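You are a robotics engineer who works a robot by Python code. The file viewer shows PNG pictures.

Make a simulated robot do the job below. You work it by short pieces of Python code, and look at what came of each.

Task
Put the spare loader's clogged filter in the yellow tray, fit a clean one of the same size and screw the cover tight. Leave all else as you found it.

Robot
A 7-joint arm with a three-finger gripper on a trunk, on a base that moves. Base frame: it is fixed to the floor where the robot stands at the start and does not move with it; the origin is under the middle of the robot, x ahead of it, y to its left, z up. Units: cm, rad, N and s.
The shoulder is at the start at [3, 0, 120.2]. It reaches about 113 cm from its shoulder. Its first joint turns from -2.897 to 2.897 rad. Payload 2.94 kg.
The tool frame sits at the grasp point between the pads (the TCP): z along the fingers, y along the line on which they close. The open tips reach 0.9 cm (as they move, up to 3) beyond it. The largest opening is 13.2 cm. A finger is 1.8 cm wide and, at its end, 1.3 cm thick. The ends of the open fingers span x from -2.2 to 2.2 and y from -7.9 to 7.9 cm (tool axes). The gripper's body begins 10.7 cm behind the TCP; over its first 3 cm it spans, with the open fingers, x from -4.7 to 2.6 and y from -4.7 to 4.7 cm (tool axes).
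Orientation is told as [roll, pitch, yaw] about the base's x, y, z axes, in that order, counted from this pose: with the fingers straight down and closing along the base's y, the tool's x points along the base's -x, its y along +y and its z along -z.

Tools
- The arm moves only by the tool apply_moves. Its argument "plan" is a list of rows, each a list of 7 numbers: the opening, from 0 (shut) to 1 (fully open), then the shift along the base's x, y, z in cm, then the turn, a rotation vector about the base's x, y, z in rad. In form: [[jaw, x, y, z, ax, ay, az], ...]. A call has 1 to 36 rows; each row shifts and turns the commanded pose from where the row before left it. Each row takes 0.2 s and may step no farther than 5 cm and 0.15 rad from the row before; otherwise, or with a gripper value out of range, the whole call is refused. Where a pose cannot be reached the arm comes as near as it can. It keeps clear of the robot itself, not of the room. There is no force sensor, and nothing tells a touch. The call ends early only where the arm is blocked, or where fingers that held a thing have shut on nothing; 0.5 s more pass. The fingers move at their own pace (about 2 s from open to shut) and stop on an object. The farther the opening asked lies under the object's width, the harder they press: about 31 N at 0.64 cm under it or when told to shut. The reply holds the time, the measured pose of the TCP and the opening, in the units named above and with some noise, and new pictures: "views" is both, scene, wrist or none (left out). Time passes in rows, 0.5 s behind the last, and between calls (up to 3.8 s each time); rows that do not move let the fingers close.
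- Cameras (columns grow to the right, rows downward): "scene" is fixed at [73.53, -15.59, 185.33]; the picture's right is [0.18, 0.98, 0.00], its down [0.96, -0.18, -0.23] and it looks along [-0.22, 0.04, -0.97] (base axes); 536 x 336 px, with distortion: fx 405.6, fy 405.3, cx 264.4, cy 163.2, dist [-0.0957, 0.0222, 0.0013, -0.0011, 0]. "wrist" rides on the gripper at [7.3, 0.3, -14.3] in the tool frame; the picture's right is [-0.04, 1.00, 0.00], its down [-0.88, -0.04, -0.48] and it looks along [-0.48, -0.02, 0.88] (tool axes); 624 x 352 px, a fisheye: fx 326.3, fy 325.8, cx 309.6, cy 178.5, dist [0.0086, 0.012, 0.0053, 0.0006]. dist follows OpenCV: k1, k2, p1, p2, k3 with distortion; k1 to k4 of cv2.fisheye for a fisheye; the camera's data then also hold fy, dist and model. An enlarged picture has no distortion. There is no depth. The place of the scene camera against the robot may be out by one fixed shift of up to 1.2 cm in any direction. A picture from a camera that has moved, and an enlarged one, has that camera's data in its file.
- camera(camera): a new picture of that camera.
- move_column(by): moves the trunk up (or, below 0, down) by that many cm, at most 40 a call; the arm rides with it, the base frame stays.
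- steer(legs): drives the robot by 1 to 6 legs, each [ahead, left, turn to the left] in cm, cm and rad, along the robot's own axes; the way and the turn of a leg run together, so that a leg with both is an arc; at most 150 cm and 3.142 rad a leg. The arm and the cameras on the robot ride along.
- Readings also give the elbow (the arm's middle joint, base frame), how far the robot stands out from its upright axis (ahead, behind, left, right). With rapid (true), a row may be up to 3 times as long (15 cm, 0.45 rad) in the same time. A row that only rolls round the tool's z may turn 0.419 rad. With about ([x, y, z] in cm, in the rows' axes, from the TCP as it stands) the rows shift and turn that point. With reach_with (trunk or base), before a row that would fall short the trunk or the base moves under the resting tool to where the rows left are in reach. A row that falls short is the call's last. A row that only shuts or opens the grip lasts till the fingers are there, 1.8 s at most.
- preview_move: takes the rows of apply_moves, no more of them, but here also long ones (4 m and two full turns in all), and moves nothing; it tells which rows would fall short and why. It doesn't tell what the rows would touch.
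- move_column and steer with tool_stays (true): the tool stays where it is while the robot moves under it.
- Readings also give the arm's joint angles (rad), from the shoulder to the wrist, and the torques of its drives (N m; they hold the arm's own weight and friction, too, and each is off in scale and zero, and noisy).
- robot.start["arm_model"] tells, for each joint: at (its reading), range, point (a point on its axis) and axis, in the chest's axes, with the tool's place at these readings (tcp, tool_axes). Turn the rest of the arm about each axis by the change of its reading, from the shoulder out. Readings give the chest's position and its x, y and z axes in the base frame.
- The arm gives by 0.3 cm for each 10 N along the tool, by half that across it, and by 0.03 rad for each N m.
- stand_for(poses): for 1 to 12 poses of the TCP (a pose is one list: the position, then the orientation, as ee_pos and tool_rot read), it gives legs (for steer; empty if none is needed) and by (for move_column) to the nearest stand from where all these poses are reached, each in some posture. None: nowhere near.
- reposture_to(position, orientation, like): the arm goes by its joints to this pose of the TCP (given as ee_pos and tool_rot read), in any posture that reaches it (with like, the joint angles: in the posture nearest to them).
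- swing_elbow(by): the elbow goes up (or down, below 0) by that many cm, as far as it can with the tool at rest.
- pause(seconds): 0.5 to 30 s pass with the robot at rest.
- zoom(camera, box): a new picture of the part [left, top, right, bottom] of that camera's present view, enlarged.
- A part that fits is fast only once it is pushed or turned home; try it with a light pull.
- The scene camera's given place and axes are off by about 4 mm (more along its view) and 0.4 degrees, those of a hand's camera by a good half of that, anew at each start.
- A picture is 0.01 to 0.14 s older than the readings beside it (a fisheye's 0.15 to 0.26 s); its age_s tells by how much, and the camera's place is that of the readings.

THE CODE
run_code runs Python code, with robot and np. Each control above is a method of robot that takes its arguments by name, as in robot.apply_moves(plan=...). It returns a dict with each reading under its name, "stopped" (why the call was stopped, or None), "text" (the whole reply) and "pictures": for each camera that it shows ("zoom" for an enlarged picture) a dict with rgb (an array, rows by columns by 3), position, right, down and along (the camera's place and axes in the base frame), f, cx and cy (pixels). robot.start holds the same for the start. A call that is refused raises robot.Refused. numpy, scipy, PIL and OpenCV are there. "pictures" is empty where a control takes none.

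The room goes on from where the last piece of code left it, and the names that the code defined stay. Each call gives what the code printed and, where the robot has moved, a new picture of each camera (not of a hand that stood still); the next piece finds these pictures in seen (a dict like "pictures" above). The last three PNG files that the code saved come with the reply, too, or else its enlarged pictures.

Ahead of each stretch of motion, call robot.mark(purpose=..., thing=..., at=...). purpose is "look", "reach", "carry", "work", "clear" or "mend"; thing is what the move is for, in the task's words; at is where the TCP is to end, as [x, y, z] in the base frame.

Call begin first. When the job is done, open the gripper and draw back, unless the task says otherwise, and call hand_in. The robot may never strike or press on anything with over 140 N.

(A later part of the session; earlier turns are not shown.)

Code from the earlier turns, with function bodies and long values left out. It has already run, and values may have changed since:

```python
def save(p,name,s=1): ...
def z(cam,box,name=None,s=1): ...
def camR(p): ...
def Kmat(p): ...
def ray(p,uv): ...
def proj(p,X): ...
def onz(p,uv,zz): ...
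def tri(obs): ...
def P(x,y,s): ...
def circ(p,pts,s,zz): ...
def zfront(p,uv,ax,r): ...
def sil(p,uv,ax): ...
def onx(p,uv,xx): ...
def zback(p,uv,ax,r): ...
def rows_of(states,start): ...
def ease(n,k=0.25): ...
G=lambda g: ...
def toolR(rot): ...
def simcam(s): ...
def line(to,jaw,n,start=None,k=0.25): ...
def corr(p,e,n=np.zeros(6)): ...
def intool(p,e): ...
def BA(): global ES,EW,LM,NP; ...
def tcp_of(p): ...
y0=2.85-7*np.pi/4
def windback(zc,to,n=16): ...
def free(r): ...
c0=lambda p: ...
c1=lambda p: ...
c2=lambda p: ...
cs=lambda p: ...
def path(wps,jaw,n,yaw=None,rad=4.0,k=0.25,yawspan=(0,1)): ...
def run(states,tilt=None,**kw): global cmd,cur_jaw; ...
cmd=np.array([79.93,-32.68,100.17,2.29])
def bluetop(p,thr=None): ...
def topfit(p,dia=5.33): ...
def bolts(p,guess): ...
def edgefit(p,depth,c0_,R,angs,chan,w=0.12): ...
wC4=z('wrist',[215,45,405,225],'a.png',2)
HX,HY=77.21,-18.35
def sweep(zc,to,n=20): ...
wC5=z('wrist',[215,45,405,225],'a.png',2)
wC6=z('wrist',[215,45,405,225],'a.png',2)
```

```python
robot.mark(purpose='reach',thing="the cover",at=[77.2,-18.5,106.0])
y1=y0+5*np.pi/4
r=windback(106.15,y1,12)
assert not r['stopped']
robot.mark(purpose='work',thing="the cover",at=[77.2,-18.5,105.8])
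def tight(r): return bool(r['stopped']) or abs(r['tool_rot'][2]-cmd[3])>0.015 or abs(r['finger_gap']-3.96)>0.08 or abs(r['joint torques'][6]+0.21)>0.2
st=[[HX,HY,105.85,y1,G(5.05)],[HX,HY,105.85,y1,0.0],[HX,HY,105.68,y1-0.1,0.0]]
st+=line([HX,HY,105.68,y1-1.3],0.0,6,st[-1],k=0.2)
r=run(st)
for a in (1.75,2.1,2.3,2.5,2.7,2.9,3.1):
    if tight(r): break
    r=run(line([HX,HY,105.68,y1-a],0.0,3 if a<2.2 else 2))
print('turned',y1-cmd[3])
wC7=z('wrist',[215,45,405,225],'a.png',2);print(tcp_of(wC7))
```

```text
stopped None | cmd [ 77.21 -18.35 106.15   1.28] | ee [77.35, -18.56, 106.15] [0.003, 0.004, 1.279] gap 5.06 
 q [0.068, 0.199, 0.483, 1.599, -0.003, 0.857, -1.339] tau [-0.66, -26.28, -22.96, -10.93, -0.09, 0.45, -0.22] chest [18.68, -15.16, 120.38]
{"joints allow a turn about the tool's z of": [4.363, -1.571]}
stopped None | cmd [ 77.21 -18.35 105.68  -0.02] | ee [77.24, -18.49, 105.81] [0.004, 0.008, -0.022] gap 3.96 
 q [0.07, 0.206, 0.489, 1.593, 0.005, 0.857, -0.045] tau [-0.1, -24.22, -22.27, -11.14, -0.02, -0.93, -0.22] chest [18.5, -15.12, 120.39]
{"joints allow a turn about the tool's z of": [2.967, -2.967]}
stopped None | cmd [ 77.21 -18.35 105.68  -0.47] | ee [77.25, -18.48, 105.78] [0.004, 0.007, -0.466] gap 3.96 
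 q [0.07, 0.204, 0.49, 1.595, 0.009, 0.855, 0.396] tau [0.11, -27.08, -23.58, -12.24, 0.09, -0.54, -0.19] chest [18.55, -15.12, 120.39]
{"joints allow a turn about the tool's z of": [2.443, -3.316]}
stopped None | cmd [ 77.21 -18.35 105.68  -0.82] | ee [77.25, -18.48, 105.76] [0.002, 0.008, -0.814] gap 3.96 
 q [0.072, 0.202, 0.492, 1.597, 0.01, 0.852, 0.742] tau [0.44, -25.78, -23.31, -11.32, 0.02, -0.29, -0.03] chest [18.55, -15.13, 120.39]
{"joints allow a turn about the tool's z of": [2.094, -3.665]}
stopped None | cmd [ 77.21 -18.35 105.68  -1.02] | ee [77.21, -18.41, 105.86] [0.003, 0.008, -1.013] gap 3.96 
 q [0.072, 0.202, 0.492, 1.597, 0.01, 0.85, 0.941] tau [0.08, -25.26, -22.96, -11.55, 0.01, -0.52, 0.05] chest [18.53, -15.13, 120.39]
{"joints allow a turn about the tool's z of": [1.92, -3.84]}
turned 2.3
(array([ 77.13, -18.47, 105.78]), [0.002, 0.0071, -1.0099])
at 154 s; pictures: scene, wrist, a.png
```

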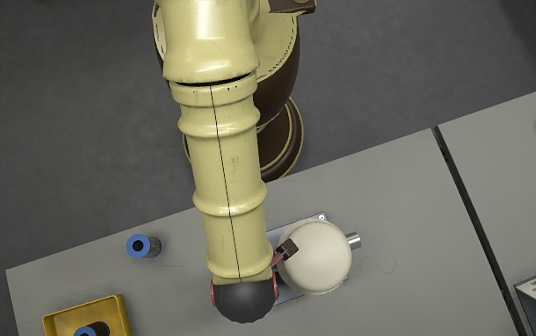

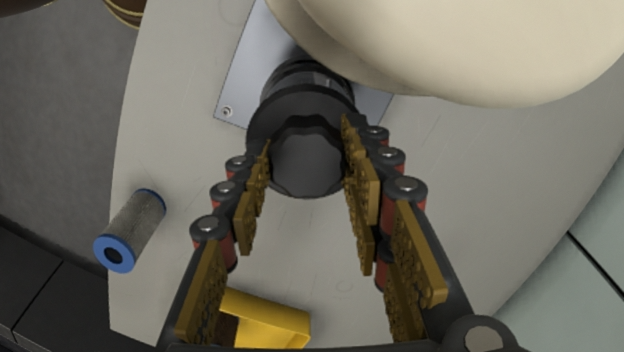

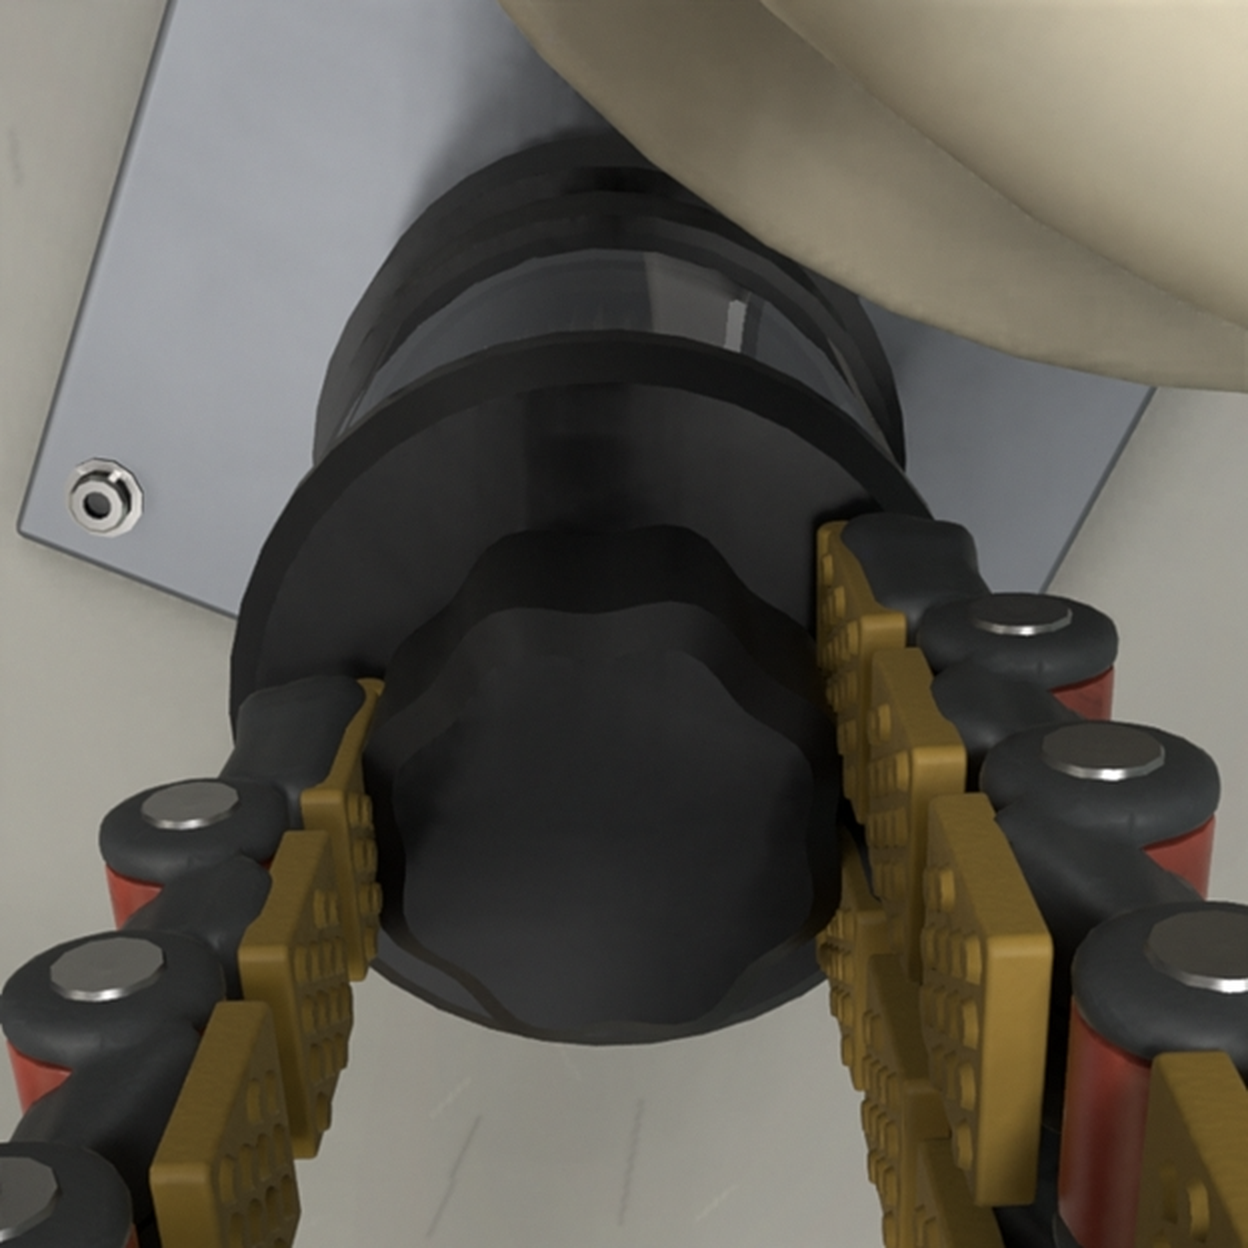

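```python
def stopd(r): return bool(r['stopped']) or abs(r['tool_rot'][2]-cmd[3])>0.03 or abs(r['finger_gap']-3.96)>0.08 or r['joint torques'][6]+0.21>0.7
for a in (2.45,2.6,2.75,2.9):
    r=run(line([HX,HY,105.66,y1-a],0.0,2))
    if stopd(r): break
print('turned',y1-cmd[3])
wC8=z('wrist',[215,45,405,225],'a.png',2);print(tcp_of(wC8))
```

```text
stopped None | cmd [ 77.21 -18.35 105.66  -1.17] | ee [77.34, -18.41, 105.77] [-0.001, 0.006, -1.134] gap 4.02 
 q [0.072, 0.199, 0.492, 1.599, 0.009, 0.848, 1.061] tau [0.62, -26.46, -23.5, -10.92, 0.64, 0.37, 0.85] chest [18.65, -15.07, 120.44]
{"joints allow a turn about the tool's z of": [1.745, -4.014]}
turned 2.45
(array([ 77.24, -18.53, 105.82]), [-0.0001, 0.0059, -1.1319])
at 155 s; pictures: scene, wrist, a.png
```

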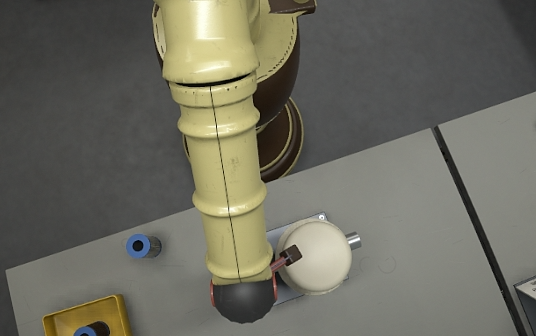

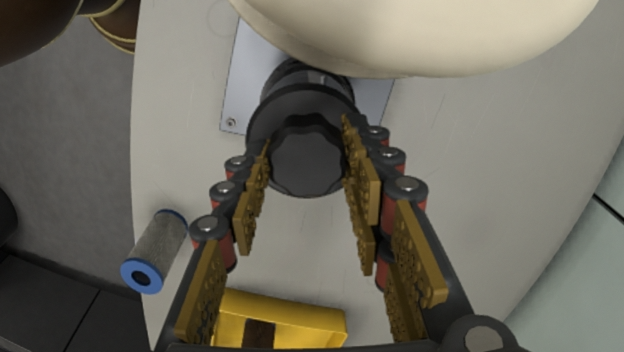

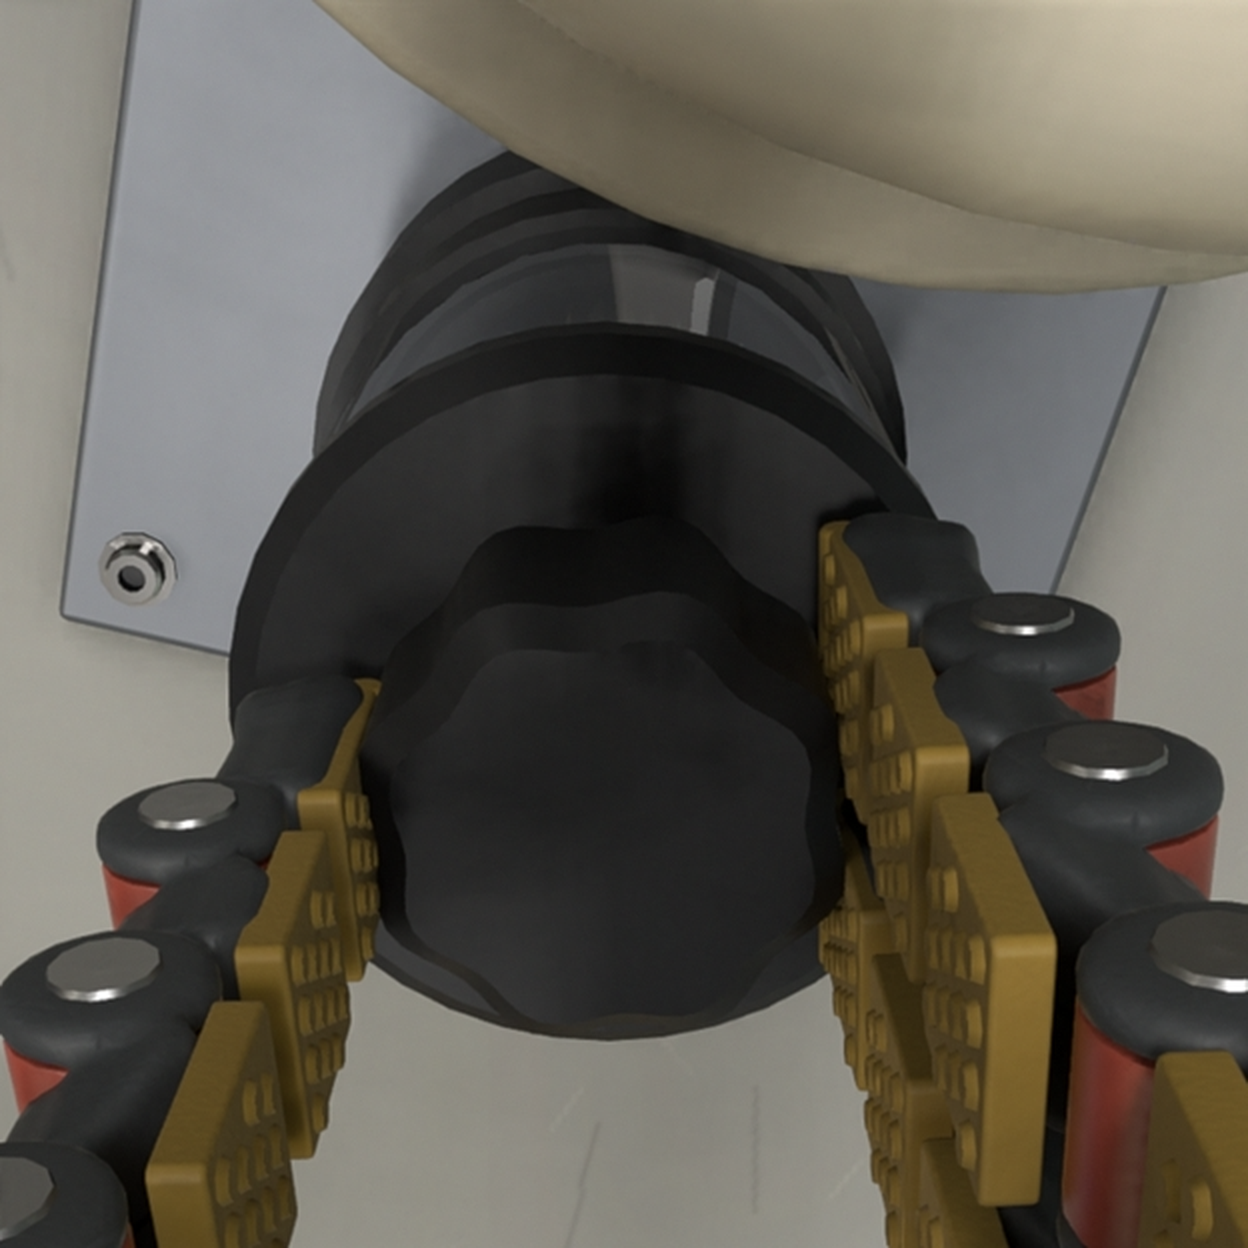

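```python
robot.mark(purpose='clear',thing="the cover",at=[58,-19,121])
r=run([[HX,HY,105.75,-1.135,G(5.2)]]*3)
st=path([[HX,HY,119],[58,-19,121]],G(5.2),14,rad=8)
for s in st[7:]: s[4]=1.0
r=run(st)
sZ=z('scene',[215,240,295,320],'b.png',2)
w=robot.camera(camera='wrist')['pictures']['wrist'];u=proj(w,[77.2,-18.6,98]);print(u)
wZ=z('wrist',[max(0,u[0]-70),max(0,u[1]-70),min(624,u[0]+70),min(352,u[1]+70)],'a.png',1.5)
```

```text
stopped None | cmd [ 77.21 -18.35 105.75  -1.14] | ee [77.24, -18.55, 105.84] [0.002, 0.006, -1.134] gap 5.26 
 q [0.072, 0.199, 0.492, 1.597, 0.007, 0.85, 1.065] tau [-0.39, -26.21, -23.21, -11.03, 0.07, 0.31, -0.17] chest [18.62, -15.09, 120.44]
{"joints allow a turn about the tool's z of": [1.92, -4.014]}
stopped None | cmd [ 58.   -19.   121.    -1.14] | ee [58.09, -19.15, 121.09] [-0.002, 0.001, -1.134] gap 13.19 
 q [0.117, -0.333, 0.41, 1.979, -0.002, 1.087, 1.025] tau [-1.0, -11.51, -17.77, -12.55, 0.02, 0.23, -0.19] chest [18.44, -15.13, 120.54]
{"joints allow a turn about the tool's z of": [1.92, -4.014]}
[448.63 136.74]
at 159 s; pictures: scene, wrist, b.png, a.png
```

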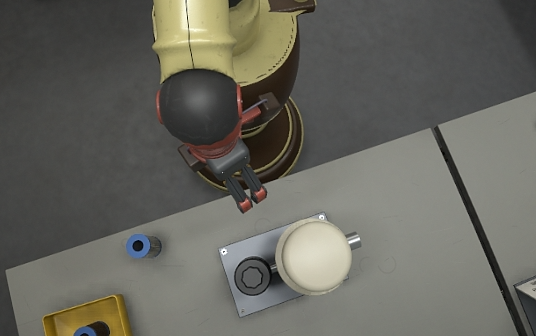

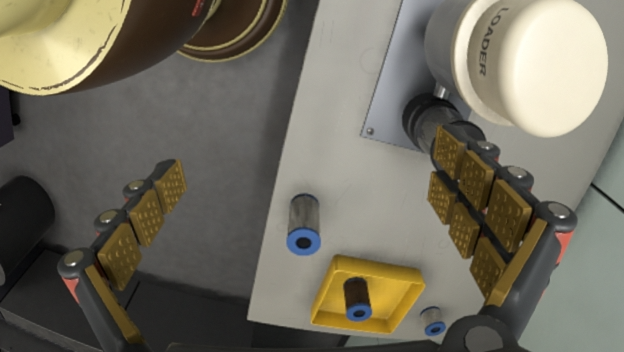

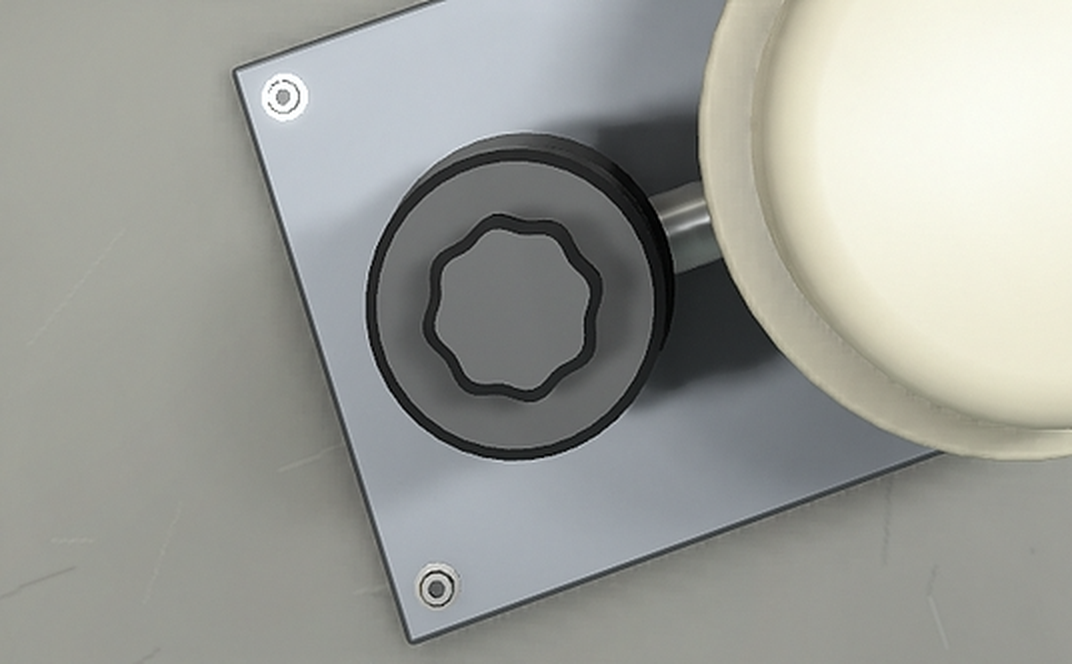

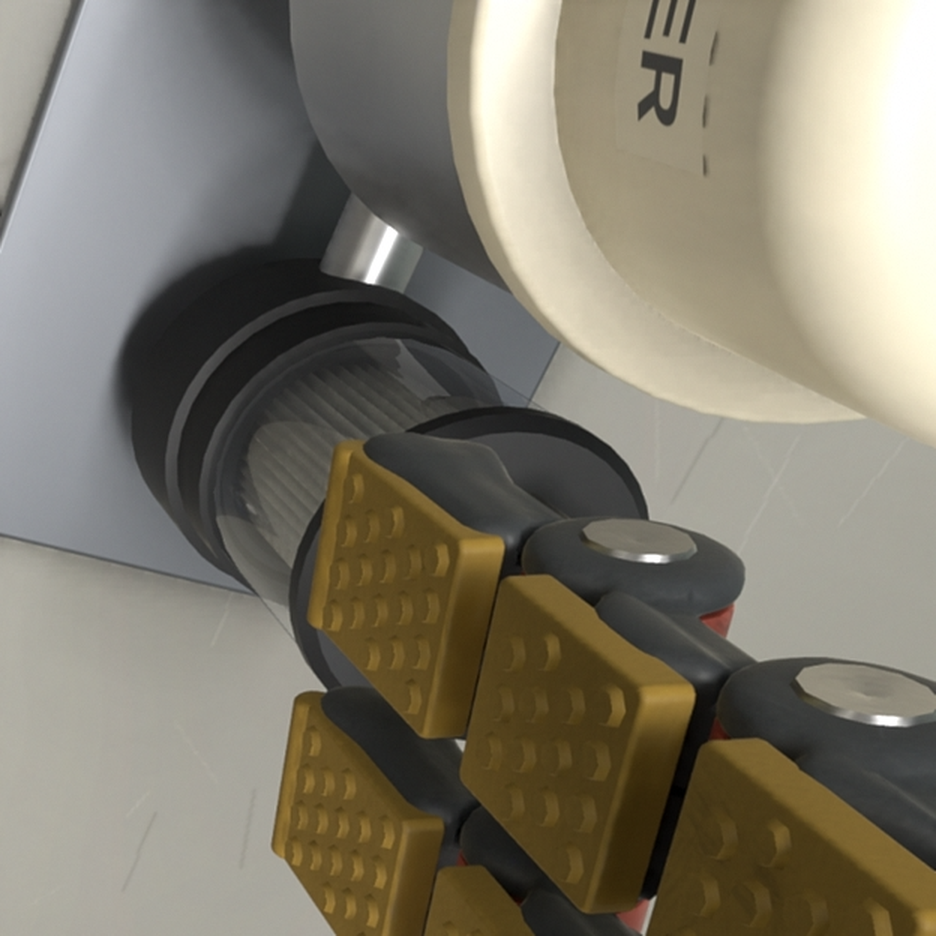

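Request:
hand_in()

```text
Handed in.
```

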